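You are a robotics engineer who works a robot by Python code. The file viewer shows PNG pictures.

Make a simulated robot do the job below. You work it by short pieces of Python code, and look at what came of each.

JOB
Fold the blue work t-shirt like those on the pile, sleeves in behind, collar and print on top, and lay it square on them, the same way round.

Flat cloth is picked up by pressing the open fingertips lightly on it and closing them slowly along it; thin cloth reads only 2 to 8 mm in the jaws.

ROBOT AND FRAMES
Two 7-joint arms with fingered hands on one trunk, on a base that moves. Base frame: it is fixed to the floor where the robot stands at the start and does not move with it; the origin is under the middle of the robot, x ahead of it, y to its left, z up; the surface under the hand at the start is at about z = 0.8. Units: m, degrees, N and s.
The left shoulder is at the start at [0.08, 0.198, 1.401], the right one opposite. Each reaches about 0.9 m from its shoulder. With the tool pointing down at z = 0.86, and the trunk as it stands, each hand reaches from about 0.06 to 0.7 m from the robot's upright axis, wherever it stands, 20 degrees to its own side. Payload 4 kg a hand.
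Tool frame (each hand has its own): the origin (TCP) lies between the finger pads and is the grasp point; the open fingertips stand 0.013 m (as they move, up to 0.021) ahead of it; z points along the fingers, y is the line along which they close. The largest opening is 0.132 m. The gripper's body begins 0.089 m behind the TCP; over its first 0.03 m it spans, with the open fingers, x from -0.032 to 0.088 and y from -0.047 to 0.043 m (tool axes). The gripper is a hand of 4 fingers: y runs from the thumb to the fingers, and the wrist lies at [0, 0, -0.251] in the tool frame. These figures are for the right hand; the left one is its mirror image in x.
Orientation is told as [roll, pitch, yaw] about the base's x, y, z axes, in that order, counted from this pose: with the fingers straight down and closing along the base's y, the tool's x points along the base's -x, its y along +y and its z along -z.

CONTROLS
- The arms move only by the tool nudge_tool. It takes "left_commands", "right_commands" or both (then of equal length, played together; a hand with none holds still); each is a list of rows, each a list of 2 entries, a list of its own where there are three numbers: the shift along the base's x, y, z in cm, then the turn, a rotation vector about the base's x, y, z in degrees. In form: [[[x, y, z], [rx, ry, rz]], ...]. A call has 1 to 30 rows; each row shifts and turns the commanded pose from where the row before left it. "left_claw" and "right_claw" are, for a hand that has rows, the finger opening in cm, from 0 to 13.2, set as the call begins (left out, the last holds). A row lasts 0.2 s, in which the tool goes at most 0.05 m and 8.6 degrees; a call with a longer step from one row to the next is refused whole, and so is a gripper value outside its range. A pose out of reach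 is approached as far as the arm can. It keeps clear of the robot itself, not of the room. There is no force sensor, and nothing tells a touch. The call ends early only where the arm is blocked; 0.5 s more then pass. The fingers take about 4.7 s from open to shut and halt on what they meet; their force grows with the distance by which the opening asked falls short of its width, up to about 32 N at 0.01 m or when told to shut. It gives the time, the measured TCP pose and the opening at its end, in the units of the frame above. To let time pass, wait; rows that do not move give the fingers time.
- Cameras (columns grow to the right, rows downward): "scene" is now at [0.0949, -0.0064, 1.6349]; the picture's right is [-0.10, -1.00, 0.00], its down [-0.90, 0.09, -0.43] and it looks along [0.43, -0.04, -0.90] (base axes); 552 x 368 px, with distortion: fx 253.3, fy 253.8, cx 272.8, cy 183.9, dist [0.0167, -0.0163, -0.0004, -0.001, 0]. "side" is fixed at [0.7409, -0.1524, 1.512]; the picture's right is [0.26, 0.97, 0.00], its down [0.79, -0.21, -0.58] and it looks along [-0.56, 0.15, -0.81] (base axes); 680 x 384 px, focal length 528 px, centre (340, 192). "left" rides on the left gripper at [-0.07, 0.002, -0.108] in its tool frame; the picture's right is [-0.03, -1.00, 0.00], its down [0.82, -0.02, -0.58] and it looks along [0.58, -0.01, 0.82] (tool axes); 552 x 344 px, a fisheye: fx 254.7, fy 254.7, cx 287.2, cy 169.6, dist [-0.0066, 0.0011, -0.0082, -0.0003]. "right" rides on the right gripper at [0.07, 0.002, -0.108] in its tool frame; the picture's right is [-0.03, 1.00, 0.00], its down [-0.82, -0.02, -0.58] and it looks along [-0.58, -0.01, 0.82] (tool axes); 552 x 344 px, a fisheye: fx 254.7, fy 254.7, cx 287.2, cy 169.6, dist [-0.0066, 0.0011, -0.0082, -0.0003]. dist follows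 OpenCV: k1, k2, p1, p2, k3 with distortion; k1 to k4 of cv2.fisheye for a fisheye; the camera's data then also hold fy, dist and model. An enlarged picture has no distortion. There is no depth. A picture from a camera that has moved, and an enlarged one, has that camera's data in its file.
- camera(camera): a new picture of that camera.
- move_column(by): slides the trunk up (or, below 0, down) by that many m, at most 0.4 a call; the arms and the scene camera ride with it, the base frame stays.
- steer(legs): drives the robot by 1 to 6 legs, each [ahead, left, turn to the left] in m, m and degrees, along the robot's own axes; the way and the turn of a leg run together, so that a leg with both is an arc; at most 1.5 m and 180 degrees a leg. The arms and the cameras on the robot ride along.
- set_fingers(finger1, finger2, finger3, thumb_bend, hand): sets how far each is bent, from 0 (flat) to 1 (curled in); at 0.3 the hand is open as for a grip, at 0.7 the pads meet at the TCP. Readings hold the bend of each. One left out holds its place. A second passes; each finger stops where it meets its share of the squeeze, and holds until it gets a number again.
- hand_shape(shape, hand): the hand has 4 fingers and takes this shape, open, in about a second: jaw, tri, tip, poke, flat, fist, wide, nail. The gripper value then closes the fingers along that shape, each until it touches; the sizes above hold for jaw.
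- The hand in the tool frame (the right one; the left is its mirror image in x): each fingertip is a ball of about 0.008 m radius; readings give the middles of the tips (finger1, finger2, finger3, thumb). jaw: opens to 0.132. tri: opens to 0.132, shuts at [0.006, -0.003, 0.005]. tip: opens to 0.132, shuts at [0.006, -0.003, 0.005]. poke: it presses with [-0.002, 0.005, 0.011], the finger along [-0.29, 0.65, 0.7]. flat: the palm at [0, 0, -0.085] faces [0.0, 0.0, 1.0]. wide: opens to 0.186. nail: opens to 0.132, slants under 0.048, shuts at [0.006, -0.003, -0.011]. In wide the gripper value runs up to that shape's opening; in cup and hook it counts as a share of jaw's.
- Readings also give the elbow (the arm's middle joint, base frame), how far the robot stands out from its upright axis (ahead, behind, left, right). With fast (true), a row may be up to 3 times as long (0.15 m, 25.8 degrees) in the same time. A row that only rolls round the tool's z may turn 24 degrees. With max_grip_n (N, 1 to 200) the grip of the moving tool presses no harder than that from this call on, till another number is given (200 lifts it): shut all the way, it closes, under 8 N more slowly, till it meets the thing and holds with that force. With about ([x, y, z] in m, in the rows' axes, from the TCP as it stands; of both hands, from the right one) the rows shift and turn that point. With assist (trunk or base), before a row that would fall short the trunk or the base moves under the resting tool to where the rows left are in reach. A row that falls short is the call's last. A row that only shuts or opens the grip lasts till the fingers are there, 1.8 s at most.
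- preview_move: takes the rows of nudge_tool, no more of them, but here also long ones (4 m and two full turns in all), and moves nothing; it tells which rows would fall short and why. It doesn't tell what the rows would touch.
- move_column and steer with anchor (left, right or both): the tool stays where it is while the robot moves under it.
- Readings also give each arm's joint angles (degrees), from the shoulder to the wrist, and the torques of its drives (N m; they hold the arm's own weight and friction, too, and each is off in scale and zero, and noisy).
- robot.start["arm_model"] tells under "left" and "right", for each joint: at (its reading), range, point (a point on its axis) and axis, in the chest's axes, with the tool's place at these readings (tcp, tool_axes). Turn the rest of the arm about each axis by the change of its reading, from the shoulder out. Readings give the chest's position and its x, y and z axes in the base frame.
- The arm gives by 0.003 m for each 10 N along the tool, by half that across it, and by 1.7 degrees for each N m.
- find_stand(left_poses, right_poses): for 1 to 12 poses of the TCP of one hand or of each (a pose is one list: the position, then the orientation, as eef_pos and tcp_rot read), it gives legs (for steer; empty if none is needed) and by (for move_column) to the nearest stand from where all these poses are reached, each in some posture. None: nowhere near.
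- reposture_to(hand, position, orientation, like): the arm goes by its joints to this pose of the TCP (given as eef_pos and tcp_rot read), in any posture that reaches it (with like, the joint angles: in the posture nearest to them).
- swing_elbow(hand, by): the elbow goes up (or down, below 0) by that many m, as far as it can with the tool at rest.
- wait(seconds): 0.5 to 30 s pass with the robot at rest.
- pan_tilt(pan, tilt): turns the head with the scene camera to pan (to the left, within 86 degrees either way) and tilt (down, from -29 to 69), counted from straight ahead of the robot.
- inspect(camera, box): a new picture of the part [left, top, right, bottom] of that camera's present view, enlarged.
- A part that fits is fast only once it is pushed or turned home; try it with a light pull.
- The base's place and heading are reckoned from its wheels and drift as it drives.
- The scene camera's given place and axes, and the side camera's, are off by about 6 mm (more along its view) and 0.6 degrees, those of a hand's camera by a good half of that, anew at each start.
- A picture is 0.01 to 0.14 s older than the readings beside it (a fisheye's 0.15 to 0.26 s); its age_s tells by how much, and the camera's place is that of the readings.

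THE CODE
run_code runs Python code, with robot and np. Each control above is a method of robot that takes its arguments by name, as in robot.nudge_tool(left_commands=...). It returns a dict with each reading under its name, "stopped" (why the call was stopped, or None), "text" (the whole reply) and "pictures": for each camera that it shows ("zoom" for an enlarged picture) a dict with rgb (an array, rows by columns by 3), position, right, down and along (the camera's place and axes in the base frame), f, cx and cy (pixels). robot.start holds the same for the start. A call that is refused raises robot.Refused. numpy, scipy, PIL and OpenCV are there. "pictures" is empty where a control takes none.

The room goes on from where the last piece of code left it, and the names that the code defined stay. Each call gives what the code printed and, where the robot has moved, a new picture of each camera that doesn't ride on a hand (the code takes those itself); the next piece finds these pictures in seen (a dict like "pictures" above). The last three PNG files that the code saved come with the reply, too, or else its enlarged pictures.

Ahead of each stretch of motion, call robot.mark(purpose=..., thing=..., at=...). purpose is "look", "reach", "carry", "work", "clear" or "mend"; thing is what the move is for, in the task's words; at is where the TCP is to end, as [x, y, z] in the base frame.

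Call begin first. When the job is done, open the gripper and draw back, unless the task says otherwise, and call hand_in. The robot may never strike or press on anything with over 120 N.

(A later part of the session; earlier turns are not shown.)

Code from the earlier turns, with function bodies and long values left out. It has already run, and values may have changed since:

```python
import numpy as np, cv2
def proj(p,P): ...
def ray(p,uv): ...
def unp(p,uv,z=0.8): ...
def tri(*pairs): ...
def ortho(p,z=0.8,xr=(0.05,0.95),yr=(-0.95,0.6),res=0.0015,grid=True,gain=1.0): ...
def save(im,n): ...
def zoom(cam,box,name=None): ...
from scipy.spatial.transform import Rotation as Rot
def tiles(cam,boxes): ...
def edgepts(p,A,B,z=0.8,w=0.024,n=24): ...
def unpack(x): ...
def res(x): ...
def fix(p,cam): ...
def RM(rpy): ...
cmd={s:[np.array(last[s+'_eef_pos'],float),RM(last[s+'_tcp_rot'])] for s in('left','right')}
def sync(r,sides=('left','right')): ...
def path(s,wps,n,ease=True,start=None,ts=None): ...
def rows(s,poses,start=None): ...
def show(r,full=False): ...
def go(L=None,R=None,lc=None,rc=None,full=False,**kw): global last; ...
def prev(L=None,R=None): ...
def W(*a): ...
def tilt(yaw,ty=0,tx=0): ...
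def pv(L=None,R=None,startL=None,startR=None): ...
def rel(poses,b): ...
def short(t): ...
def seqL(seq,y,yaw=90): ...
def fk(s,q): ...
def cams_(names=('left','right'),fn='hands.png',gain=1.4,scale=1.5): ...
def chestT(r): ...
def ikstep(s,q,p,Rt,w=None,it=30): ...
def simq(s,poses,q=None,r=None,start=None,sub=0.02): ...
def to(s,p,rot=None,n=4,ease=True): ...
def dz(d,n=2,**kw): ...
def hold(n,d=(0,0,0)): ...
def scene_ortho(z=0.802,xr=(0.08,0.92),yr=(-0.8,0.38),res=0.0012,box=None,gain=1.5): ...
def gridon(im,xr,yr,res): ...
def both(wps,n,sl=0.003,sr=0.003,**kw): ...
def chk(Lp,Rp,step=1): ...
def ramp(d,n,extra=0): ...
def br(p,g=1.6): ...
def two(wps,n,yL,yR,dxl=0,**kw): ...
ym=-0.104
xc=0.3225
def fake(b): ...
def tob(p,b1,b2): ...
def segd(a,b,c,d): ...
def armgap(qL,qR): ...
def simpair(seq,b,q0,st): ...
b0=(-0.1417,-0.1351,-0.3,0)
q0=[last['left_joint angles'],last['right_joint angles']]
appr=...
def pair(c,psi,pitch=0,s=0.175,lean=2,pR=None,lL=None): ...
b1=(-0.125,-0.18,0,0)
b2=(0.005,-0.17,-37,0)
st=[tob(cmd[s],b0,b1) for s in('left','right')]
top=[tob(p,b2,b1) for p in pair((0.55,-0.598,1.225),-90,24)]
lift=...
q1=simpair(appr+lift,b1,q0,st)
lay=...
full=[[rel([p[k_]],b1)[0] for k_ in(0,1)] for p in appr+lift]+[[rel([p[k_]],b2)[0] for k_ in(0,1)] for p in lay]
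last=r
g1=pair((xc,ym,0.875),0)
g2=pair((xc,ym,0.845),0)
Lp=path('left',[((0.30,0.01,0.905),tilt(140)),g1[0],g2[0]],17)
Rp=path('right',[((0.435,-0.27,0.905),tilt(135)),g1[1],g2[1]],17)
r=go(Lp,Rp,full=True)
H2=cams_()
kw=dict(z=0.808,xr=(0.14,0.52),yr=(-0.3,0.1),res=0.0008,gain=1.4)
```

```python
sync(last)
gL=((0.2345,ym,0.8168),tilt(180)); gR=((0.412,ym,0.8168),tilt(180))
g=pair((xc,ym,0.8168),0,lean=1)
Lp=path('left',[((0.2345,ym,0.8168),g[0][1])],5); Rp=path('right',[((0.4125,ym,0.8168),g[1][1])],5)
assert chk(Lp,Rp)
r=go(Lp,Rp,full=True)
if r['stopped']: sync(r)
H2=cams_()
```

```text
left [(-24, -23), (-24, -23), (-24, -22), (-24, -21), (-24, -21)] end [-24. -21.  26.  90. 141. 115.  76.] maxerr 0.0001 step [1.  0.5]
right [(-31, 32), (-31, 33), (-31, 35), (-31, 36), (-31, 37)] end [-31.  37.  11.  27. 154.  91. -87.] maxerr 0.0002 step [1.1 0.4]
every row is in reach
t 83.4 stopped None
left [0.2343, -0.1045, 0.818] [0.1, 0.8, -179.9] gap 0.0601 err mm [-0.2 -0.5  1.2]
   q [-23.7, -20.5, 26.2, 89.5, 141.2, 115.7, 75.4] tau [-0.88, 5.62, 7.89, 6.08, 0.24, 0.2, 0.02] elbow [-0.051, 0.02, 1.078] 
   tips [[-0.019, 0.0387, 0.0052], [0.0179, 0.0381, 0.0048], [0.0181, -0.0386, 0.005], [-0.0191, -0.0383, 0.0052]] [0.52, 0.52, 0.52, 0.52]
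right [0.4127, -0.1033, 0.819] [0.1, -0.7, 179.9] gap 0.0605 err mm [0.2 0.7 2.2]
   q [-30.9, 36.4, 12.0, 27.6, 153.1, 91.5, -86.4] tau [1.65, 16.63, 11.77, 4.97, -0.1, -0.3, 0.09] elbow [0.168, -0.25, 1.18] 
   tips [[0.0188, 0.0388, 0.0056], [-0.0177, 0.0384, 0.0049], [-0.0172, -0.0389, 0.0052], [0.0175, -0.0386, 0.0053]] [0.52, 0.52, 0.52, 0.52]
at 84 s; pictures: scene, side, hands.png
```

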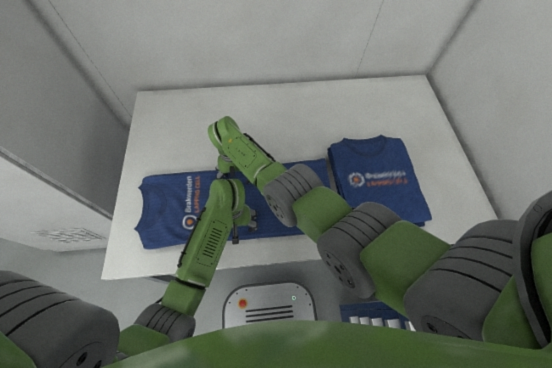

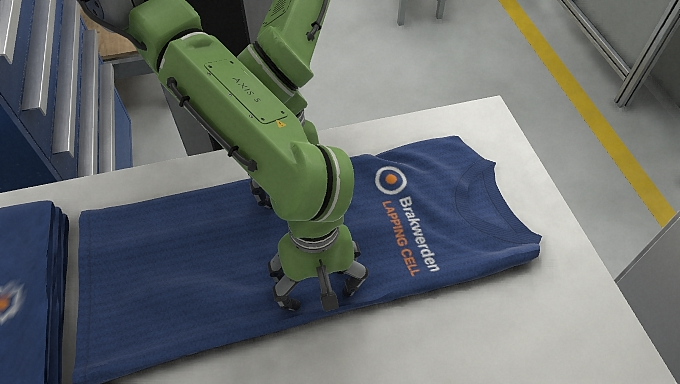

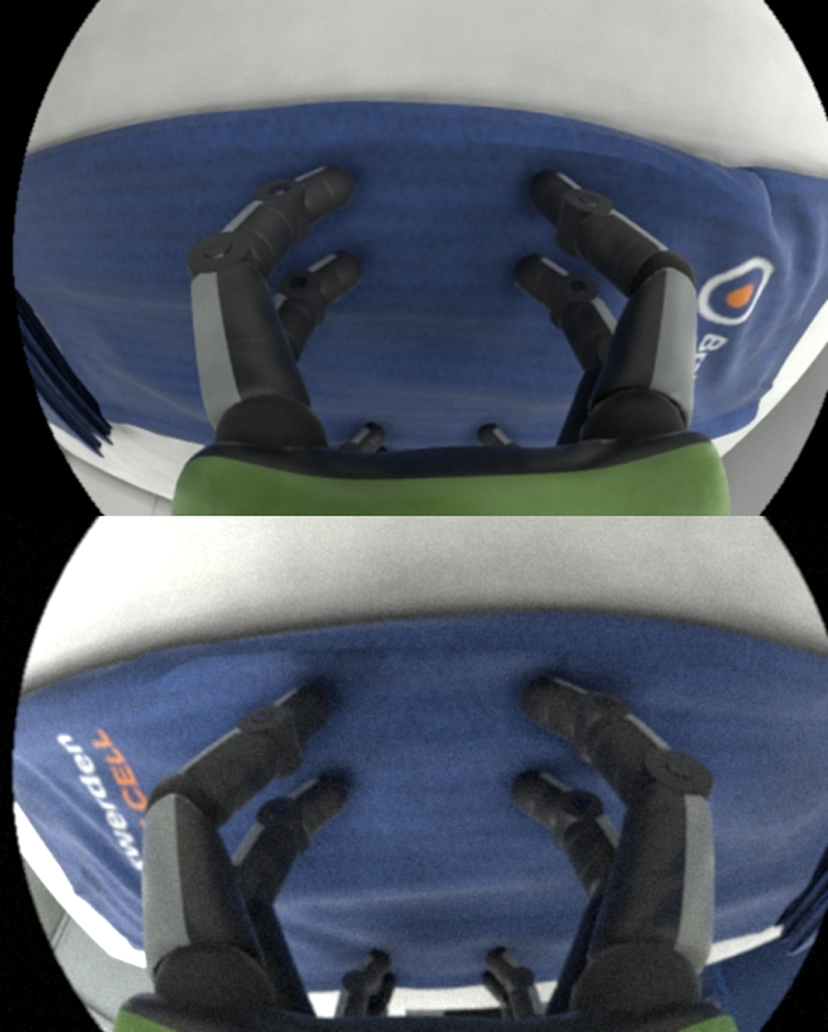

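```python
robot.mark(purpose='reach',thing='blue work t-shirt, pinch the mid-line',at=[0.4125,ym,0.815])
r=go(*ramp((0,0,-0.0028),1,1))
r=go(*hold(4),lc=3.2,rc=3.2,full=True)
H2=cams_()
```

```text
t 84.3 stopped None
left [0.2346, -0.1046, 0.8172] [0.2, 1.0, -179.9] gap 0.0605 err mm [ 0.1 -0.6  3.2]
right [0.4132, -0.1028, 0.8185] [0.2, -0.7, 179.9] gap 0.0598 err mm [0.7 1.2 4.5]
t 85.8 stopped None
left [0.2342, -0.1043, 0.8153] [0.1, 0.9, -180.0] gap 0.0209 err mm [-0.3 -0.3  1.3]
   q [-23.7, -20.4, 25.8, 89.3, 141.5, 115.0, 75.8] tau [-0.1, 5.86, 8.17, 5.4, 0.13, 0.21, 0.05] elbow [-0.051, 0.02, 1.078] 
   tips [[-0.0187, 0.0088, 0.0008], [0.0177, 0.01, 0.0006], [0.0177, -0.0111, 0.0012], [-0.0185, -0.0131, 0.0021]] [0.71, 0.7, 0.7, 0.65]
right [0.4125, -0.1032, 0.8161] [0.1, -0.7, 179.9] gap 0.0198 err mm [0.  0.8 2.1]
   q [-30.9, 37.1, 11.1, 27.2, 153.5, 90.6, -86.0] tau [1.18, 16.09, 11.23, 4.63, 0.02, -0.02, 0.06] elbow [0.169, -0.25, 1.18] 
   tips [[0.0176, 0.0096, 0.001], [-0.0184, 0.0094, 0.0005], [-0.018, -0.0099, 0.0022], [0.0178, -0.0106, 0.0024]] [0.71, 0.71, 0.7, 0.65]
at 86 s; pictures: scene, side, hands.png
```

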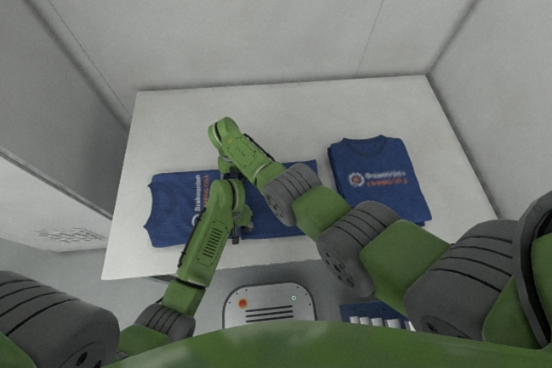

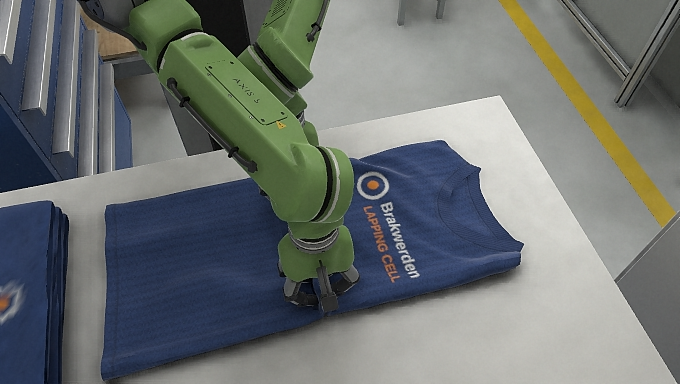

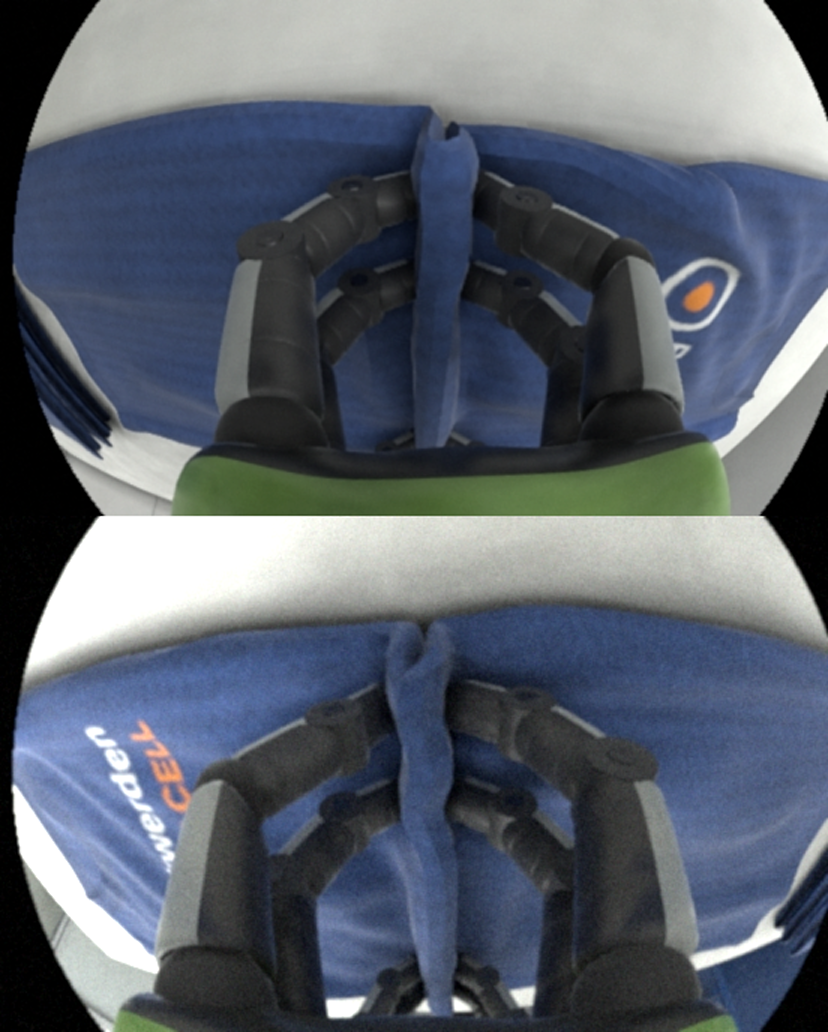

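```python
r=go(*hold(4),lc=0,rc=0,full=True)
sp=0.178; xc=0.3235
def pp(seq,n,**kw): return path('left',[p[0] for p in seq],n,**kw),path('right',[p[1] for p in seq],n,**kw)
Lp,Rp=pp([pair((xc,ym,0.86),0,s=sp,lean=2),pair((xc+0.004,ym,0.93),0,s=sp,lean=3)],8)
assert chk(Lp,Rp)
robot.mark(purpose='work',thing='blue work t-shirt, fold in half by lifting the mid-line',at=[0.62,-0.26,1.225])
r=go(Lp,Rp,full=True)
if r['stopped']: sync(r)
H2=cams_()
z1=zoom('side',[130,120,520,384]); save(br(z1,1.8),'z.png')
```

```text
t 87.5 stopped None
left [0.2346, -0.1042, 0.8156] [0.1, 0.9, 180.0] gap 0.0144 err mm [ 0.1 -0.2  1.6]
   q [-23.7, -20.3, 25.9, 89.2, 141.5, 115.1, 75.6] tau [-0.32, 5.21, 7.11, 5.07, 0.2, 0.11, 0.12] elbow [-0.051, 0.02, 1.078] 
   tips [[-0.0188, 0.0087, 0.002], [0.0178, 0.0089, 0.002], [0.0178, -0.0103, 0.0019], [-0.0175, -0.01, 0.0027]] [0.71, 0.7, 0.7, 0.67]
right [0.4129, -0.1031, 0.8164] [0.1, -0.7, 179.9] gap 0.014 err mm [0.4 0.9 2.4]
   q [-30.9, 37.2, 11.1, 27.1, 153.5, 90.6, -86.0] tau [1.08, 15.23, 11.22, 4.66, 0.0, -0.09, 0.08] elbow [0.169, -0.25, 1.18] 
   tips [[0.0184, 0.0094, 0.0022], [-0.0177, 0.0085, 0.0015], [-0.0186, -0.008, 0.0025], [0.0176, -0.0087, 0.0029]] [0.71, 0.71, 0.71, 0.67]
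left [(-24, -21), (-24, -22), (-24, -23), (-24, -25), (-24, -26), (-24, -27), (-24, -28), (-24, -28)] end [-24. -28.  44.  97. 124. 141.  59.] maxerr 0.0001 step [2.1 0.4]
right [(-31, 37), (-31, 35), (-31, 32), (-30, 30), (-30, 29), (-30, 28), (-30, 28), (-30, 28)] end [ -30.   28.   33.   33.  142.  118. -100.] maxerr 0.0002 step [2.1 0.4]
every row is in reach
t 89.7 stopped None
left [0.2382, -0.1037, 0.9297] [0.2, 2.9, 180.0] gap 0.0144 err mm [-0.3  0.3 -0.3]
   q [-24.1, -28.6, 43.9, 97.1, 123.9, 141.3, 58.9] tau [-1.0, 7.59, 10.28, 6.65, 0.1, -0.04, 0.12] elbow [-0.047, 0.018, 1.099] 
   tips [[-0.0188, 0.0087, 0.002], [0.0178, 0.0089, 0.002], [0.0178, -0.0103, 0.0019], [-0.0175, -0.01, 0.0027]] [0.71, 0.7, 0.7, 0.67]
right [0.4166, -0.1035, 0.9303] [-0.1, -2.8, 179.9] gap 0.0137 err mm [0.1 0.5 0.3]
   q [-30.2, 26.7, 33.8, 33.5, 141.3, 118.6, -99.9] tau [0.75, 18.06, 15.25, 7.12, 0.05, -0.02, 0.1] elbow [0.161, -0.258, 1.197] 
   tips [[0.0184, 0.0094, 0.0022], [-0.0177, 0.0085, 0.0015], [-0.0186, -0.008, 0.0025], [0.0176, -0.0087, 0.0029]] [0.71, 0.71, 0.71, 0.67]
at 90 s; pictures: scene, side, hands.png, z.png
```

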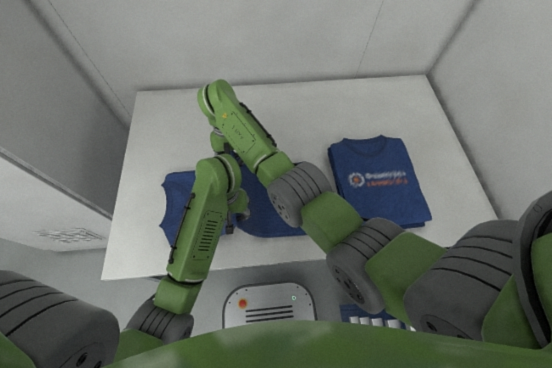

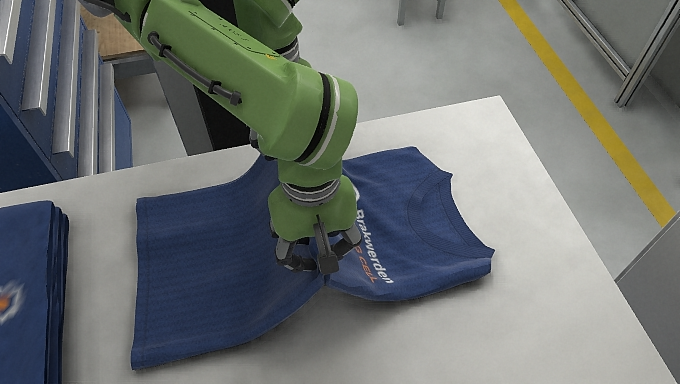

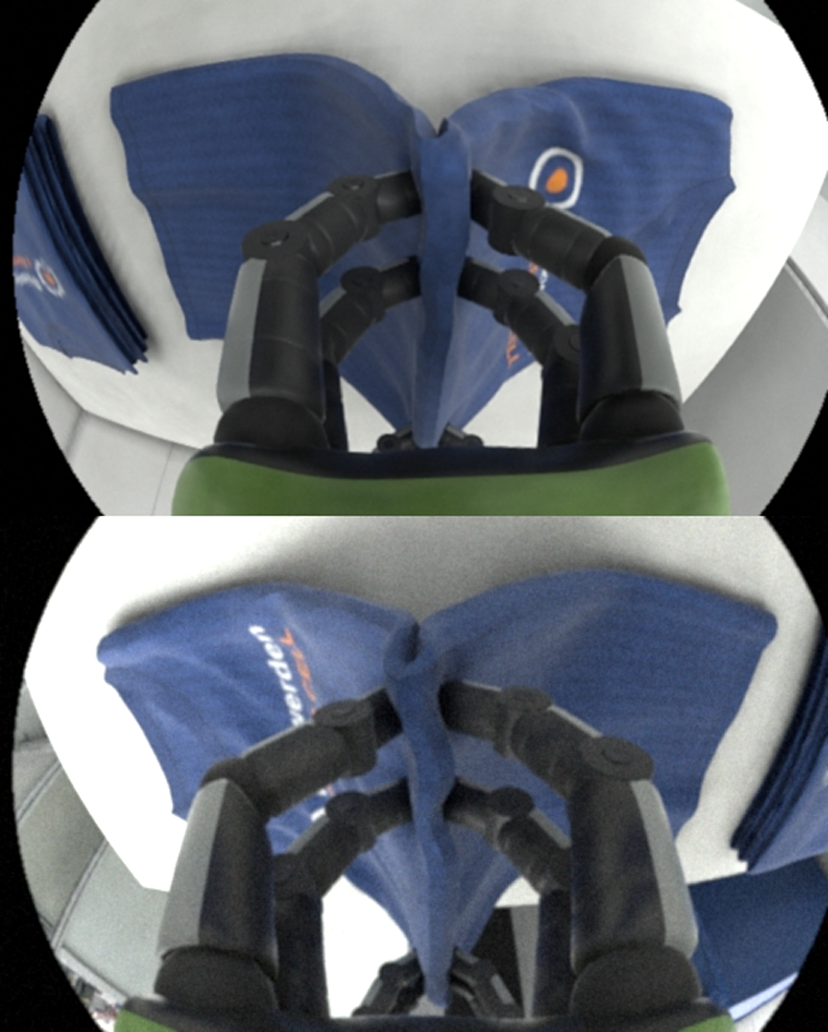

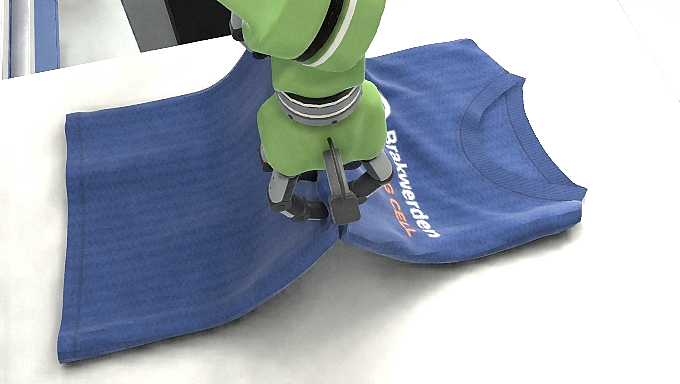

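```python
print(last['robot x, y, heading'],last['chest position'])
b1=(-0.126,-0.181,-0.3,0); b2=(0.005,-0.17,-37,0)
top=[tob(p,b2,b1) for p in pair((0.55,-0.598,1.228),-90,22,s=sp)]
lift=[pair((xc+0.025,ym,1.025),0,0,s=sp,lean=3,lL=5),pair((xc+0.095,ym-0.005,1.10),-6,0,s=sp,lL=9,lean=0),pair((xc+0.18,ym-0.03,1.168),-22,8,s=sp,lL=9,lean=-3,pR=13),top]
ts=[0,0.2,0.43,0.7,1]
Lp,Rp=pp(lift,24,ts=ts)
print(np.round([np.linalg.norm(a[0]-b[0]) for a,b in zip(Lp,Rp)],3))
# keep the spacing constant along the way
def keep(Lp,Rp,s):
    A=[];B=[]
    for a,b in zip(Lp,Rp):
        m=(a[0]+b[0])/2; u=(b[0]-a[0])/np.linalg.norm(b[0]-a[0]); A.append((m-u*s/2,a[1])); B.append((m+u*s/2,b[1]))
    return A,B
Lp,Rp=keep(Lp,Rp,sp)
print([round(armgap(a[0],b[0]),3) for a,b in zip(simq('left',Lp),simq('right',Rp))][::2])
print([(int(q[2]),int(q[5])) for q,e in simq('left',Lp)])
assert chk(Lp,Rp,3)
r=go(Lp,Rp,full=True)
if r['stopped']: sync(r)
H2=cams_()
```

```text
[-0.1276, -0.1774, -0.3] [-0.1229, -0.1791, 1.3988]
[0.178 0.178 0.178 0.178 0.178 0.178 0.178 0.178 0.178 0.178 0.178 0.178 0.179 0.18  0.18  0.179 0.176 0.175 0.174 0.174 0.174 0.176 0.177 0.178]
[np.float64(0.102), np.float64(0.103), np.float64(0.103), np.float64(0.104), np.float64(0.108), np.float64(0.112), np.float64(0.12), np.float64(0.131), np.float64(0.145), np.float64(0.154), np.float64(0.162), np.float64(0.169)]
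[(45, 142), (48, 145), (54, 150), (60, 155), (67, 158), (73, 160), (77, 161), (81, 162), (84, 162), (86, 162), (88, 162), (90, 161), (90, 161), (90, 160), (90, 159), (88, 158), (87, 156), (85, 153), (83, 151), (80, 148), (77, 146), (74, 143), (72, 141), (71, 140)]
left [(-24, -29), (-24, -34), (-22, -36), (-19, -29), (-18, -17), (-18, -1), (-19, 13), (-21, 26)] end [-22.  30.  72.  23. 107. 141.  -5.] maxerr 0.0002 step [2.3 5.2]
right [(-30, 27), (-30, 28), (-28, 36), (-26, 50), (-21, 59), (-16, 63), (-11, 64), (-6, 61)] end [ -4.  59.  27.  34. 148. 128. -74.] maxerr 0.0002 step [2.3 4.9]
every row is in reach
t 96.1 stopped None
left [0.513, -0.1274, 1.2274] [-22.0, 1.6, 126.1] gap 0.014 err mm [-0.6 -0.3 -0.6]
   q [-22.2, 28.4, 72.1, 23.6, 106.0, 141.4, -5.0] tau [-0.14, 25.11, 13.64, 6.22, -0.42, -0.55, -0.08] elbow [0.175, -0.073, 1.321] 
   tips [[-0.0188, 0.0087, 0.002], [0.0178, 0.0089, 0.002], [0.018, -0.0114, 0.0029], [-0.019, -0.0096, 0.0033]] [0.71, 0.71, 0.7, 0.67]
right [0.6202, -0.2692, 1.2287] [-21.7, -1.6, 127.6] gap 0.0137 err mm [0.3 0.6 0.7]
   q [-4.7, 59.9, 22.0, 40.6, 145.3, 131.5, -75.4] tau [1.04, 22.94, 15.34, 6.84, 0.27, -0.18, 0.12] elbow [0.269, -0.353, 1.331] 
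   tips [[0.018, 0.0078, 0.0014], [-0.0177, 0.0085, 0.0015], [-0.0186, -0.008, 0.0025], [0.0174, -0.0089, 0.0032]] [0.71, 0.71, 0.71, 0.67]
at 97 s; pictures: scene, side, hands.png
```

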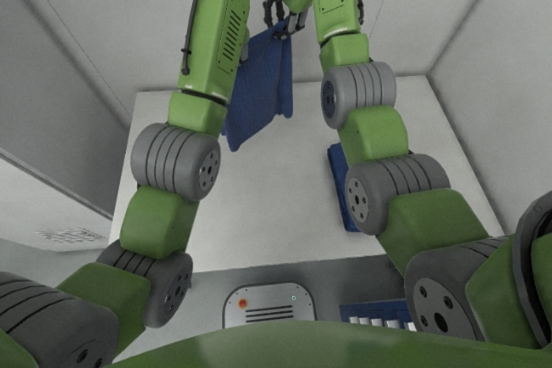

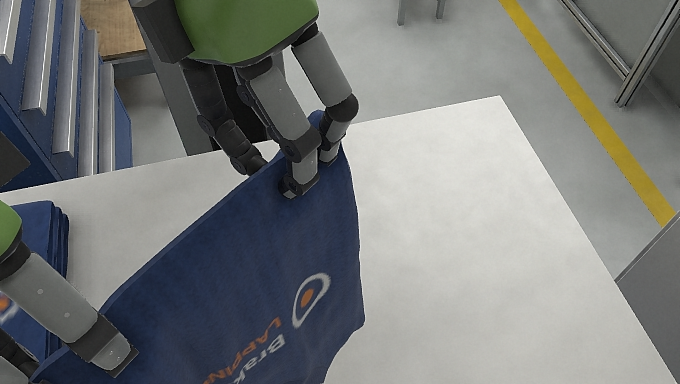

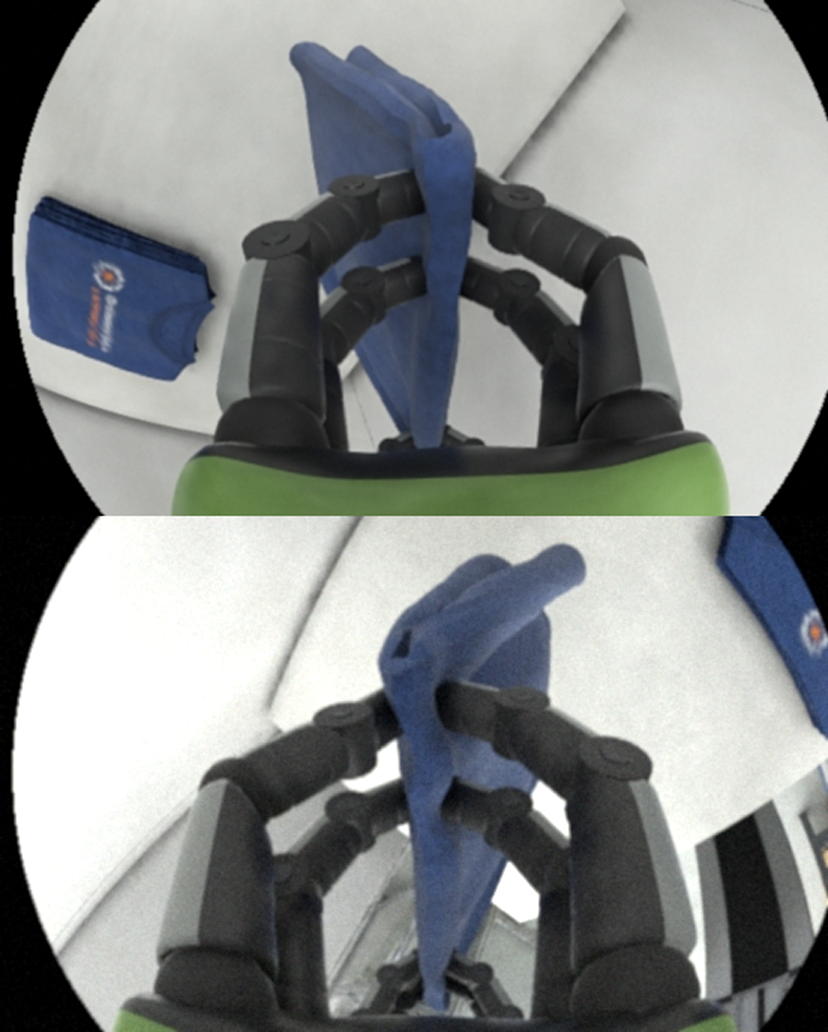

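```python
zs=fix(zoom('scene',[205,10,320,160]),'scene'); save(br(zs,2.0),'a.png')
zl=fix(zoom('left',[180,15,330,150]),'left'); zr=fix(zoom('right',[245,5,400,135]),'right'); save(np.hstack([br(zl,1.7),br(zr,1.7)]),'b.png')
print(zs['rgb'].shape)
```

```text
(372, 552, 3)
at 97 s; pictures: a.png, b.png
```

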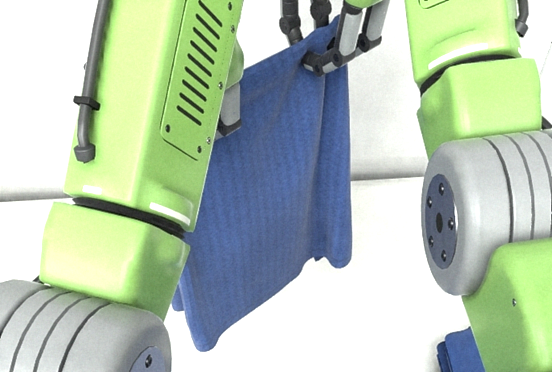

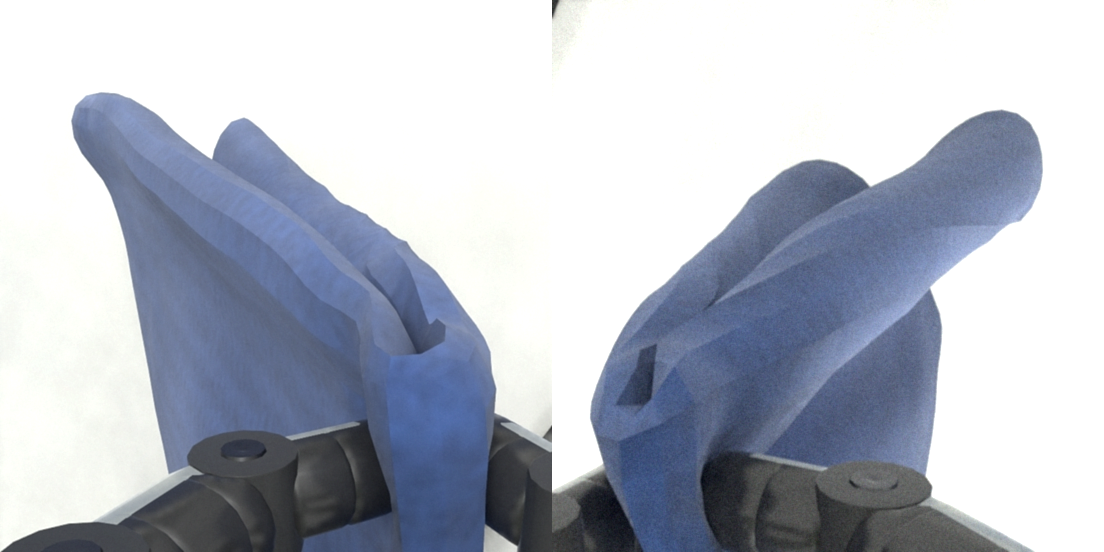

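```python
A,eA=tri((zs,(205,350)),(zl,(92,108))); B,eB=tri((zs,(342,266)),(zr,(458,140))); C_,eC=tri((zs,(177,309)),(zl,(238,125)))
m=(np.array(last['left_eef_pos'])+np.array(last['right_eef_pos']))/2; u=np.array(last['right_eef_pos'])-np.array(last['left_eef_pos']); u/=np.linalg.norm(u); nrm=np.cross([0,0,1],u)
for nme,X,e in(('hemL',A,eA),('hemR',B,eB),('shoulderL',C_,eC)): print(nme,X,np.round(e,4),'along',round((X-m)@u,3),'normal',round((X-m)@nrm,3),'drop',round(m[2]-X[2],3))
cur=last['robot x, y, heading']; print(cur,last['stands out'])
```

```text
hemL [ 0.4775 -0.1088  0.8947] [0.0022 0.0022] along -0.128 normal -0.017 drop 0.333
hemR [ 0.6267 -0.323   0.8729] [0.0004 0.0004] along 0.133 normal -0.027 drop 0.355
shoulderL [ 0.5274 -0.0764  0.9262] [0.0018 0.0018] along -0.123 normal 0.042 drop 0.302
[-0.1276, -0.1774, -0.3] [0.8, 0.28, 0.29, 0.28]
at 97 s; pictures: none, as the robot has not moved
```

```python
def vortho(p,m,u,nrm,off,res=0.001,gain=1.8):
    aa=np.arange(-0.22,0.22,res); dd=np.arange(-0.06,0.42,res); D,Aa=np.meshgrid(dd,aa,indexing='ij')
    P=m+Aa[...,None]*u+off*nrm-D[...,None]*np.array([0,0,1.]); uv=proj(p,P).astype(np.float32)
    im=np.clip(cv2.remap(np.ascontiguousarray(p['rgb']),uv[...,0],uv[...,1],cv2.INTER_CUBIC)*gain,0,255).astype(np.uint8)
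    for d_ in(0,0.1,0.2,0.3,0.35): r_=int((d_+0.06)/res); cv2.line(im,(0,r_),(im.shape[1],r_),(255,0,0),1)
    for a_ in(-0.135,0,0.135): c_=int((a_+0.22)/res); cv2.line(im,(c_,0),(c_,im.shape[0]),(255,0,0),1)
    return im
zs=fix(zoom('scene',[190,0,330,165]),'scene'); sdp=fix(robot.camera(camera='side')['pictures']['side'],'side')
save(np.hstack([vortho(zs,m,u,nrm,-0.025),vortho(zs,m,u,nrm,0.0),vortho(sdp,m,u,nrm,0.04)]),'v.png')
print(zs['position'],zs['along'])
save(ortho(zs,z=0.80,xr=(0.3,1.0),yr=(-0.6,0.2),res=0.0015),'o.png')
```

```text
[-0.0205 -0.1915  1.6372] [ 0.4356 -0.0488 -0.8987]
at 97 s; pictures: v.png, o.png
```

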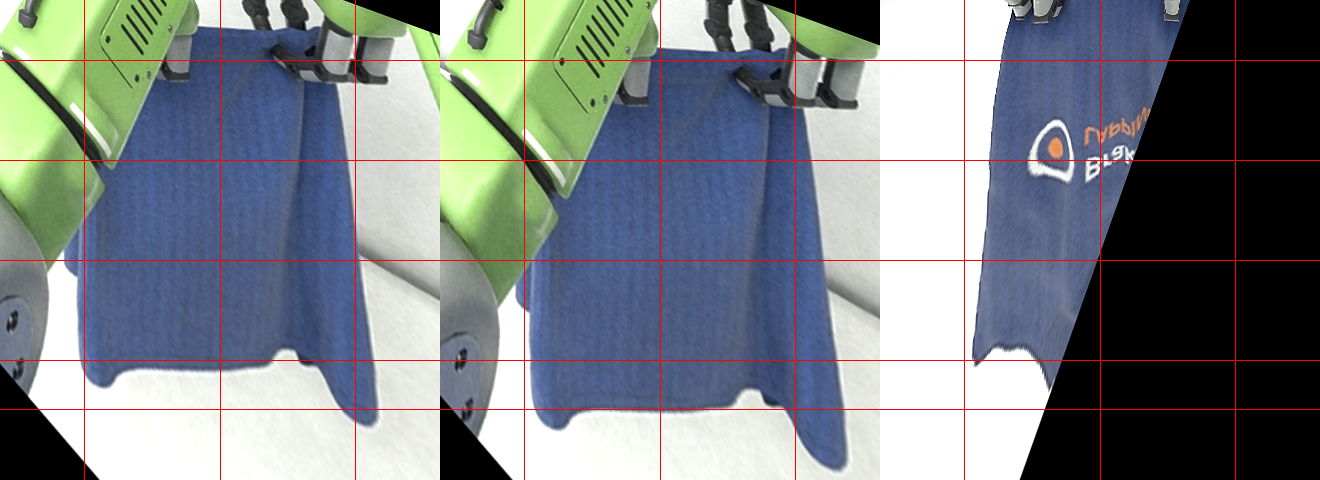

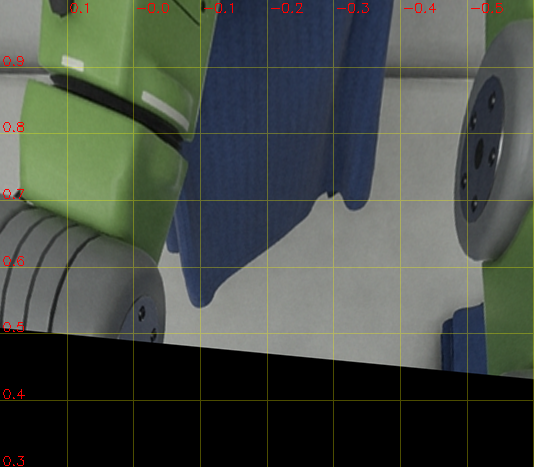

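```python
robot.mark(purpose='carry',thing='folded blue work t-shirt to the pile',at=[0.55,-0.687,1.228])
r=robot.steer(legs=[[0.125,0.05,-36.7]]); last=r; sync(r); show(r,True); print(r['robot x, y, heading'],r['chest position'],r['stands out'])
H2=cams_()
kw=dict(z=0.854,xr=(0.08,0.72),yr=(-0.85,-0.35),res=0.001,gain=1.4)
save(np.hstack([scene_ortho(**kw),ortho(fix(H2['left'],'left'),**kw),ortho(fix(H2['right'],'right'),**kw)]),'o.png')
```

```text
t 98.9 stopped None
left [0.5476, -0.5114, 1.2287] [-22.1, 1.6, 89.5] gap 0.014 err mm [0. 0. 0.]
   q [-22.2, 28.4, 72.3, 23.5, 105.9, 141.5, -5.0] tau [0.5, 24.54, 13.91, 6.54, -0.28, -0.68, -0.03] elbow [0.31, -0.268, 1.322] 
   tips [[-0.0188, 0.0087, 0.002], [0.0178, 0.0089, 0.002], [0.018, -0.0114, 0.0029], [-0.0193, -0.0087, 0.0025]] [0.71, 0.71, 0.7, 0.67]
right [0.5486, -0.6889, 1.2296] [-21.8, -1.6, 91.0] gap 0.0133 err mm [0. 0. 0.]
   q [-4.7, 59.6, 22.3, 40.8, 145.2, 131.7, -75.5] tau [1.25, 22.93, 15.14, 6.65, 0.31, -0.14, 0.17] elbow [0.219, -0.548, 1.33] 
   tips [[0.018, 0.0078, 0.0014], [-0.0177, 0.0085, 0.0015], [-0.0186, -0.008, 0.0025], [0.0174, -0.0089, 0.0032]] [0.71, 0.71, 0.71, 0.67]
[0.0067, -0.1726, -36.8] [0.0077, -0.1759, 1.4028] [0.79, 0.28, 0.29, 0.28]
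at 101 s; pictures: scene, side, hands.png, o.png
```

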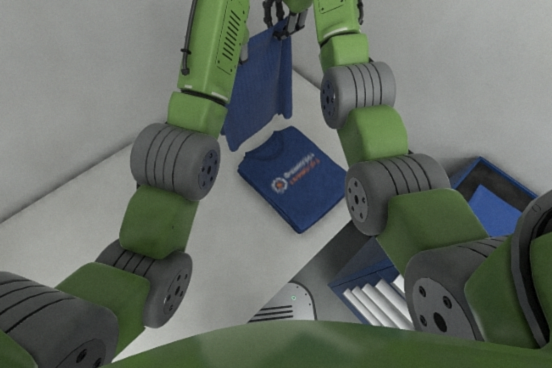

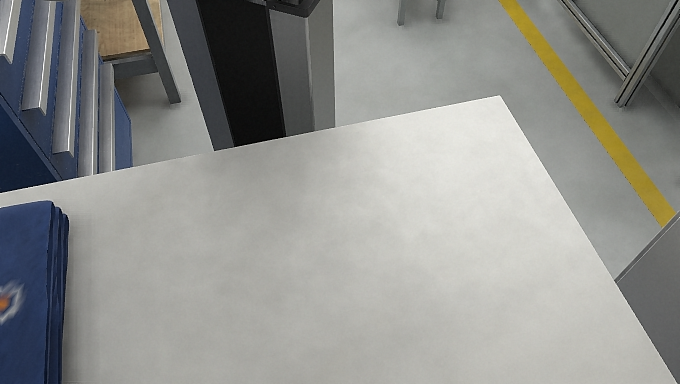

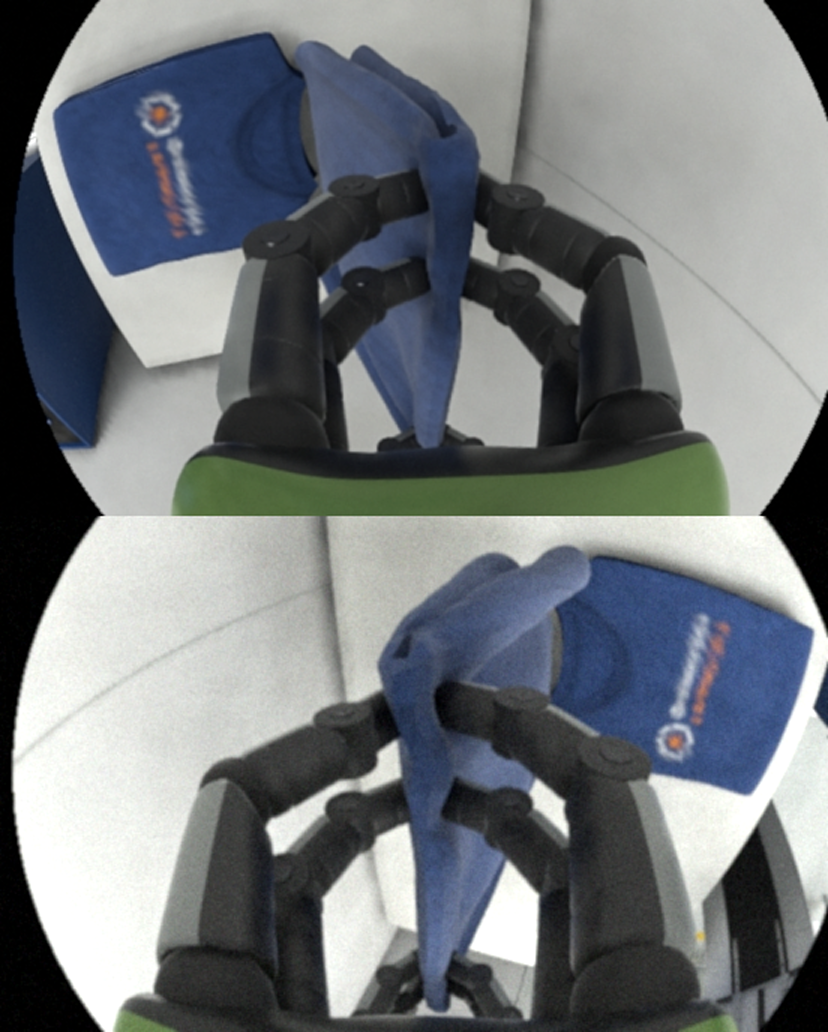

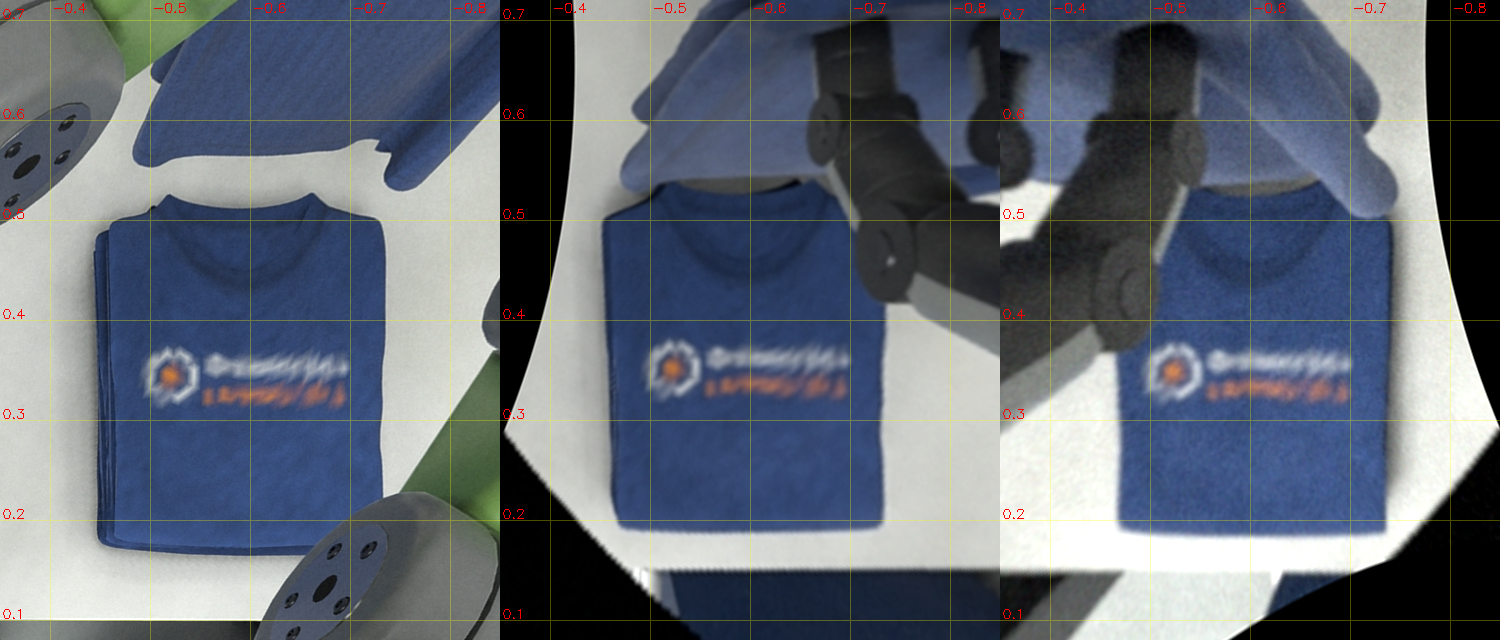

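```python
yc=-0.598
lay=[pair((0.578,yc,1.195),-90,25,s=sp,pR=28),pair((0.572,yc,1.166),-90,25,s=sp,pR=28),pair((0.535,yc,1.148),-90,22,s=sp,pR=24),pair((0.485,yc,1.122),-90,19,s=sp),pair((0.40,yc,1.055),-90,14,s=sp)]
Lp,Rp=pp(lay,16)
print([round(armgap(a[0],b[0]),3) for a,b in zip(simq('left',Lp),simq('right',Rp))][::3])
assert chk(Lp,Rp,2)
robot.mark(purpose='carry',thing='folded blue work t-shirt onto the pile',at=[0.208,-0.687,0.885])
r=go(Lp,Rp,full=True)
if r['stopped']: sync(r)
H2=cams_()
zs=zoom('scene',[190,50,380,250]); save(br(zs,1.9),'a.png')
```

```text
[np.float64(0.169), np.float64(0.177), np.float64(0.173), np.float64(0.165), np.float64(0.16), np.float64(0.157)]
left [(-22, 29), (-20, 27), (-21, 22), (-23, 16), (-26, 11), (-29, 6), (-32, 2), (-34, 0)] end [-34.  -1.  69.  46. 115. 137.  14.] maxerr 0.0002 step [2.3 1.5]
right [(-5, 60), (-5, 59), (-5, 53), (-3, 46), (-2, 39), (-1, 32), (1, 25), (2, 21)] end [  2.  20.  35.  65. 136. 142. -90.] maxerr 0.0002 step [2.3 2.6]
every row is in reach
t 105.6 stopped None
left [0.4019, -0.5096, 1.0539] [-13.9, 1.9, 89.5] gap 0.014 err mm [ 1.9 -0.6 -1.1]
   q [-34.0, -0.1, 67.5, 47.5, 114.6, 137.7, 13.5] tau [-0.44, 19.04, 14.42, 6.89, -0.18, -0.31, -0.05] elbow [0.243, -0.222, 1.204] 
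   tips [[-0.0188, 0.0087, 0.002], [0.0178, 0.0089, 0.002], [0.018, -0.0114, 0.0029], [-0.0193, -0.0087, 0.0025]] [0.71, 0.7, 0.7, 0.67]
right [0.4021, -0.6871, 1.0529] [-13.9, -2.2, 90.3] gap 0.0133 err mm [ 2.1 -0.1 -2.1]
   q [2.2, 20.0, 35.5, 64.0, 136.3, 141.1, -89.2] tau [0.88, 17.03, 14.65, 6.93, 0.14, -0.03, 0.15] elbow [0.119, -0.516, 1.18] 
   tips [[0.018, 0.0078, 0.0014], [-0.0177, 0.0085, 0.0015], [-0.0186, -0.008, 0.0025], [0.0174, -0.0089, 0.0032]] [0.71, 0.71, 0.71, 0.67]
at 106 s; pictures: scene, side, hands.png, a.png
```

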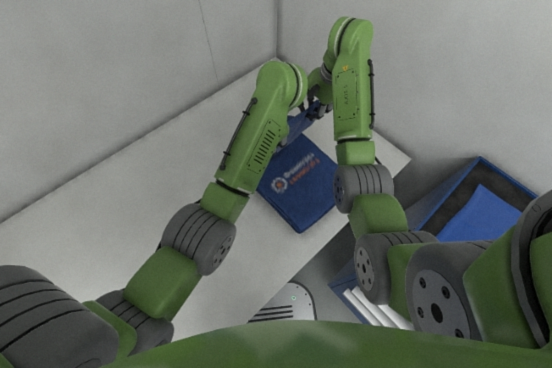

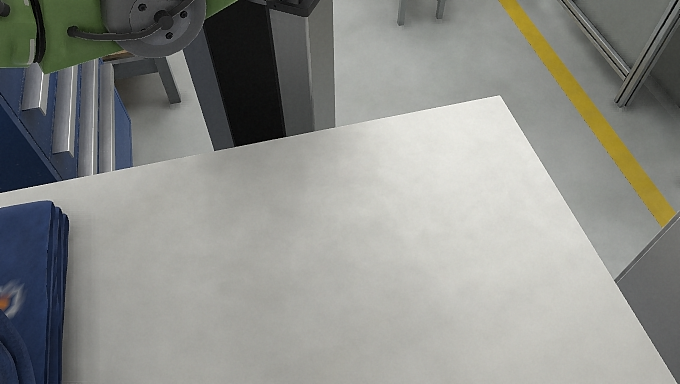

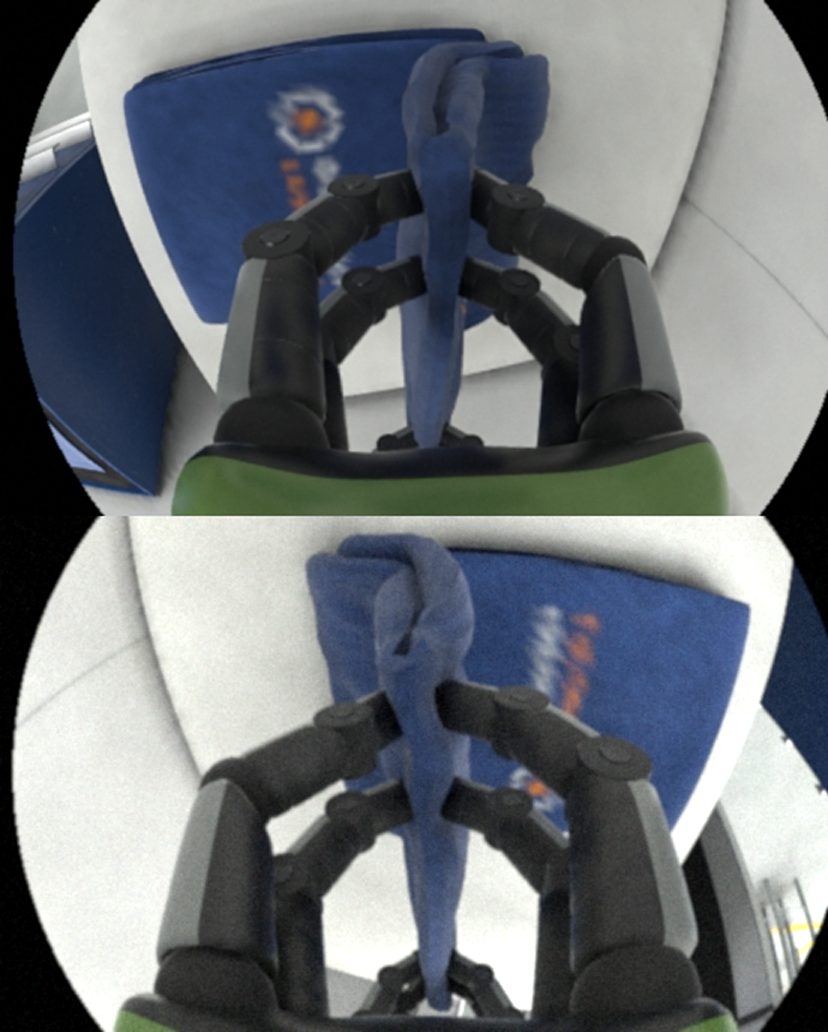

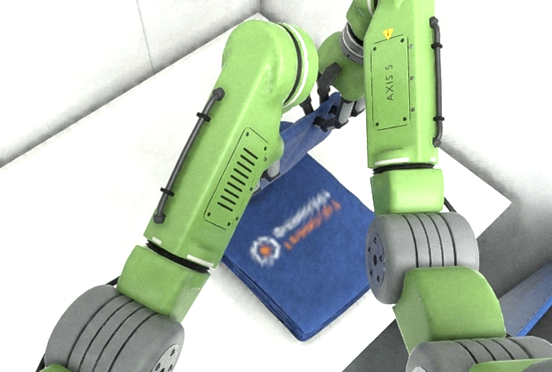

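```python
zl=fix(zoom('left',[200,0,400,150]),'left'); zr=fix(zoom('right',[170,0,370,150]),'right')
kw=dict(z=0.868,xr=(0.3,0.66),res=0.0007,gain=1.6)
save(np.hstack([ortho(fix(H2['left'],'left'),yr=(-0.62,-0.40),**kw),ortho(fix(H2['right'],'right'),yr=(-0.80,-0.58),**kw)]),'o.png')
print(H2['left']['position'],H2['right']['position'])
save(np.hstack([br(zl,1.7),br(zr,1.7)]),'b.png')
```

```text
[ 0.3752 -0.4347  1.1568] [ 0.3743 -0.7612  1.1547]
at 106 s; pictures: o.png, b.png
```

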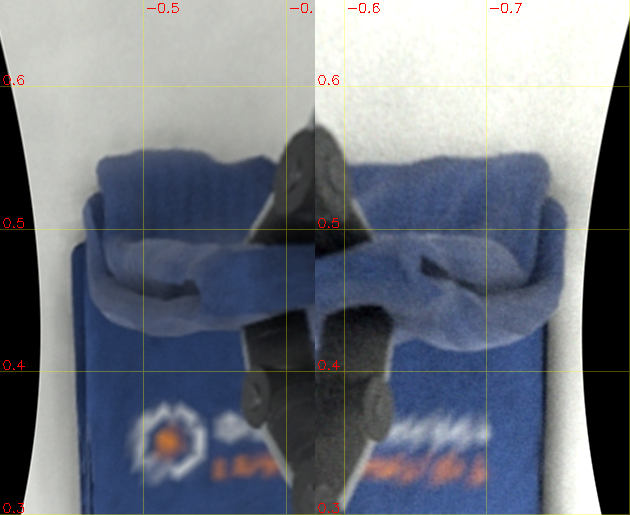

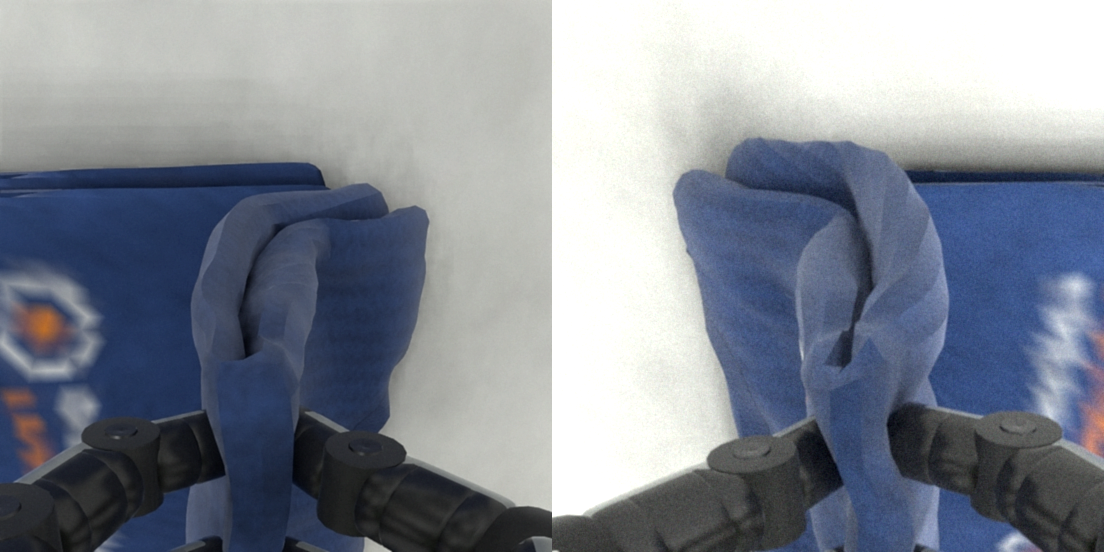

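```python
yc=-0.592
lay=[pair((0.335,yc+0.002,0.995),-90,12,s=sp,pR=14),pair((0.275,yc+0.002,0.938),-90,10,s=sp,pR=13),pair((0.238,yc,0.905),-90,9,s=sp,pR=12),pair((0.214,yc-0.002,0.890),-90,9,s=sp,pR=12)]
Lp,Rp=pp(lay,15)
print([round(armgap(a[0],b[0]),3) for a,b in zip(simq('left',Lp),simq('right',Rp))][::2])
assert chk(Lp,Rp,2)
r=go(Lp,Rp,full=True)
if r['stopped']: sync(r)
H2=cams_()
kw=dict(z=0.872,xr=(0.1,0.62),yr=(-0.82,-0.38),res=0.001,gain=1.5)
save(np.hstack([scene_ortho(**kw),ortho(fix(H2['left'],'left'),**kw),ortho(fix(H2['right'],'right'),**kw)]),'o.png')
```

```text
[np.float64(0.157), np.float64(0.156), np.float64(0.153), np.float64(0.149), np.float64(0.144), np.float64(0.137), np.float64(0.127), np.float64(0.122)]
left [(-35, -1), (-37, -4), (-40, -6), (-43, -7), (-46, -7), (-50, -7), (-53, -5), (-55, -4)] end [-55.  -4.  44.  58. 131. 119.  50.] maxerr 0.0002 step [2.  0.5]
right [(2, 19), (4, 14), (6, 8), (8, 3), (11, -1), (14, -4), (17, -7), (19, -8)] end [ 19.  -8.  30.  84. 148. 124. -97.] maxerr 0.0002 step [2.  0.4]
every row is in reach
t 109.3 stopped None
left [0.2157, -0.5055, 0.8893] [-9.0, 2.1, 89.6] gap 0.014 err mm [ 1.7 -0.5 -0.7]
   q [-54.8, -5.0, 46.9, 56.3, 130.9, 118.4, 50.2] tau [-1.37, 14.89, 13.01, 7.15, 0.01, 0.1, -0.09] elbow [0.184, -0.187, 1.131] 
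   tips [[-0.0188, 0.0087, 0.002], [0.0178, 0.0094, 0.0029], [0.0176, -0.0107, 0.002], [-0.0193, -0.0087, 0.0025]] [0.71, 0.7, 0.7, 0.67]
right [0.2161, -0.6834, 0.8886] [-11.9, -1.9, 90.3] gap 0.0133 err mm [ 2.1 -0.4 -1.4]
   q [18.8, -9.1, 32.1, 81.8, 148.2, 123.3, -96.2] tau [0.9, 9.25, 12.35, 6.61, -0.06, 0.02, 0.16] elbow [-0.008, -0.439, 1.093] 
   tips [[0.0178, 0.0088, 0.0016], [-0.0177, 0.0085, 0.0015], [-0.0186, -0.008, 0.0025], [0.0174, -0.0089, 0.0032]] [0.71, 0.71, 0.71, 0.67]
at 109 s; pictures: scene, side, hands.png, o.png
```

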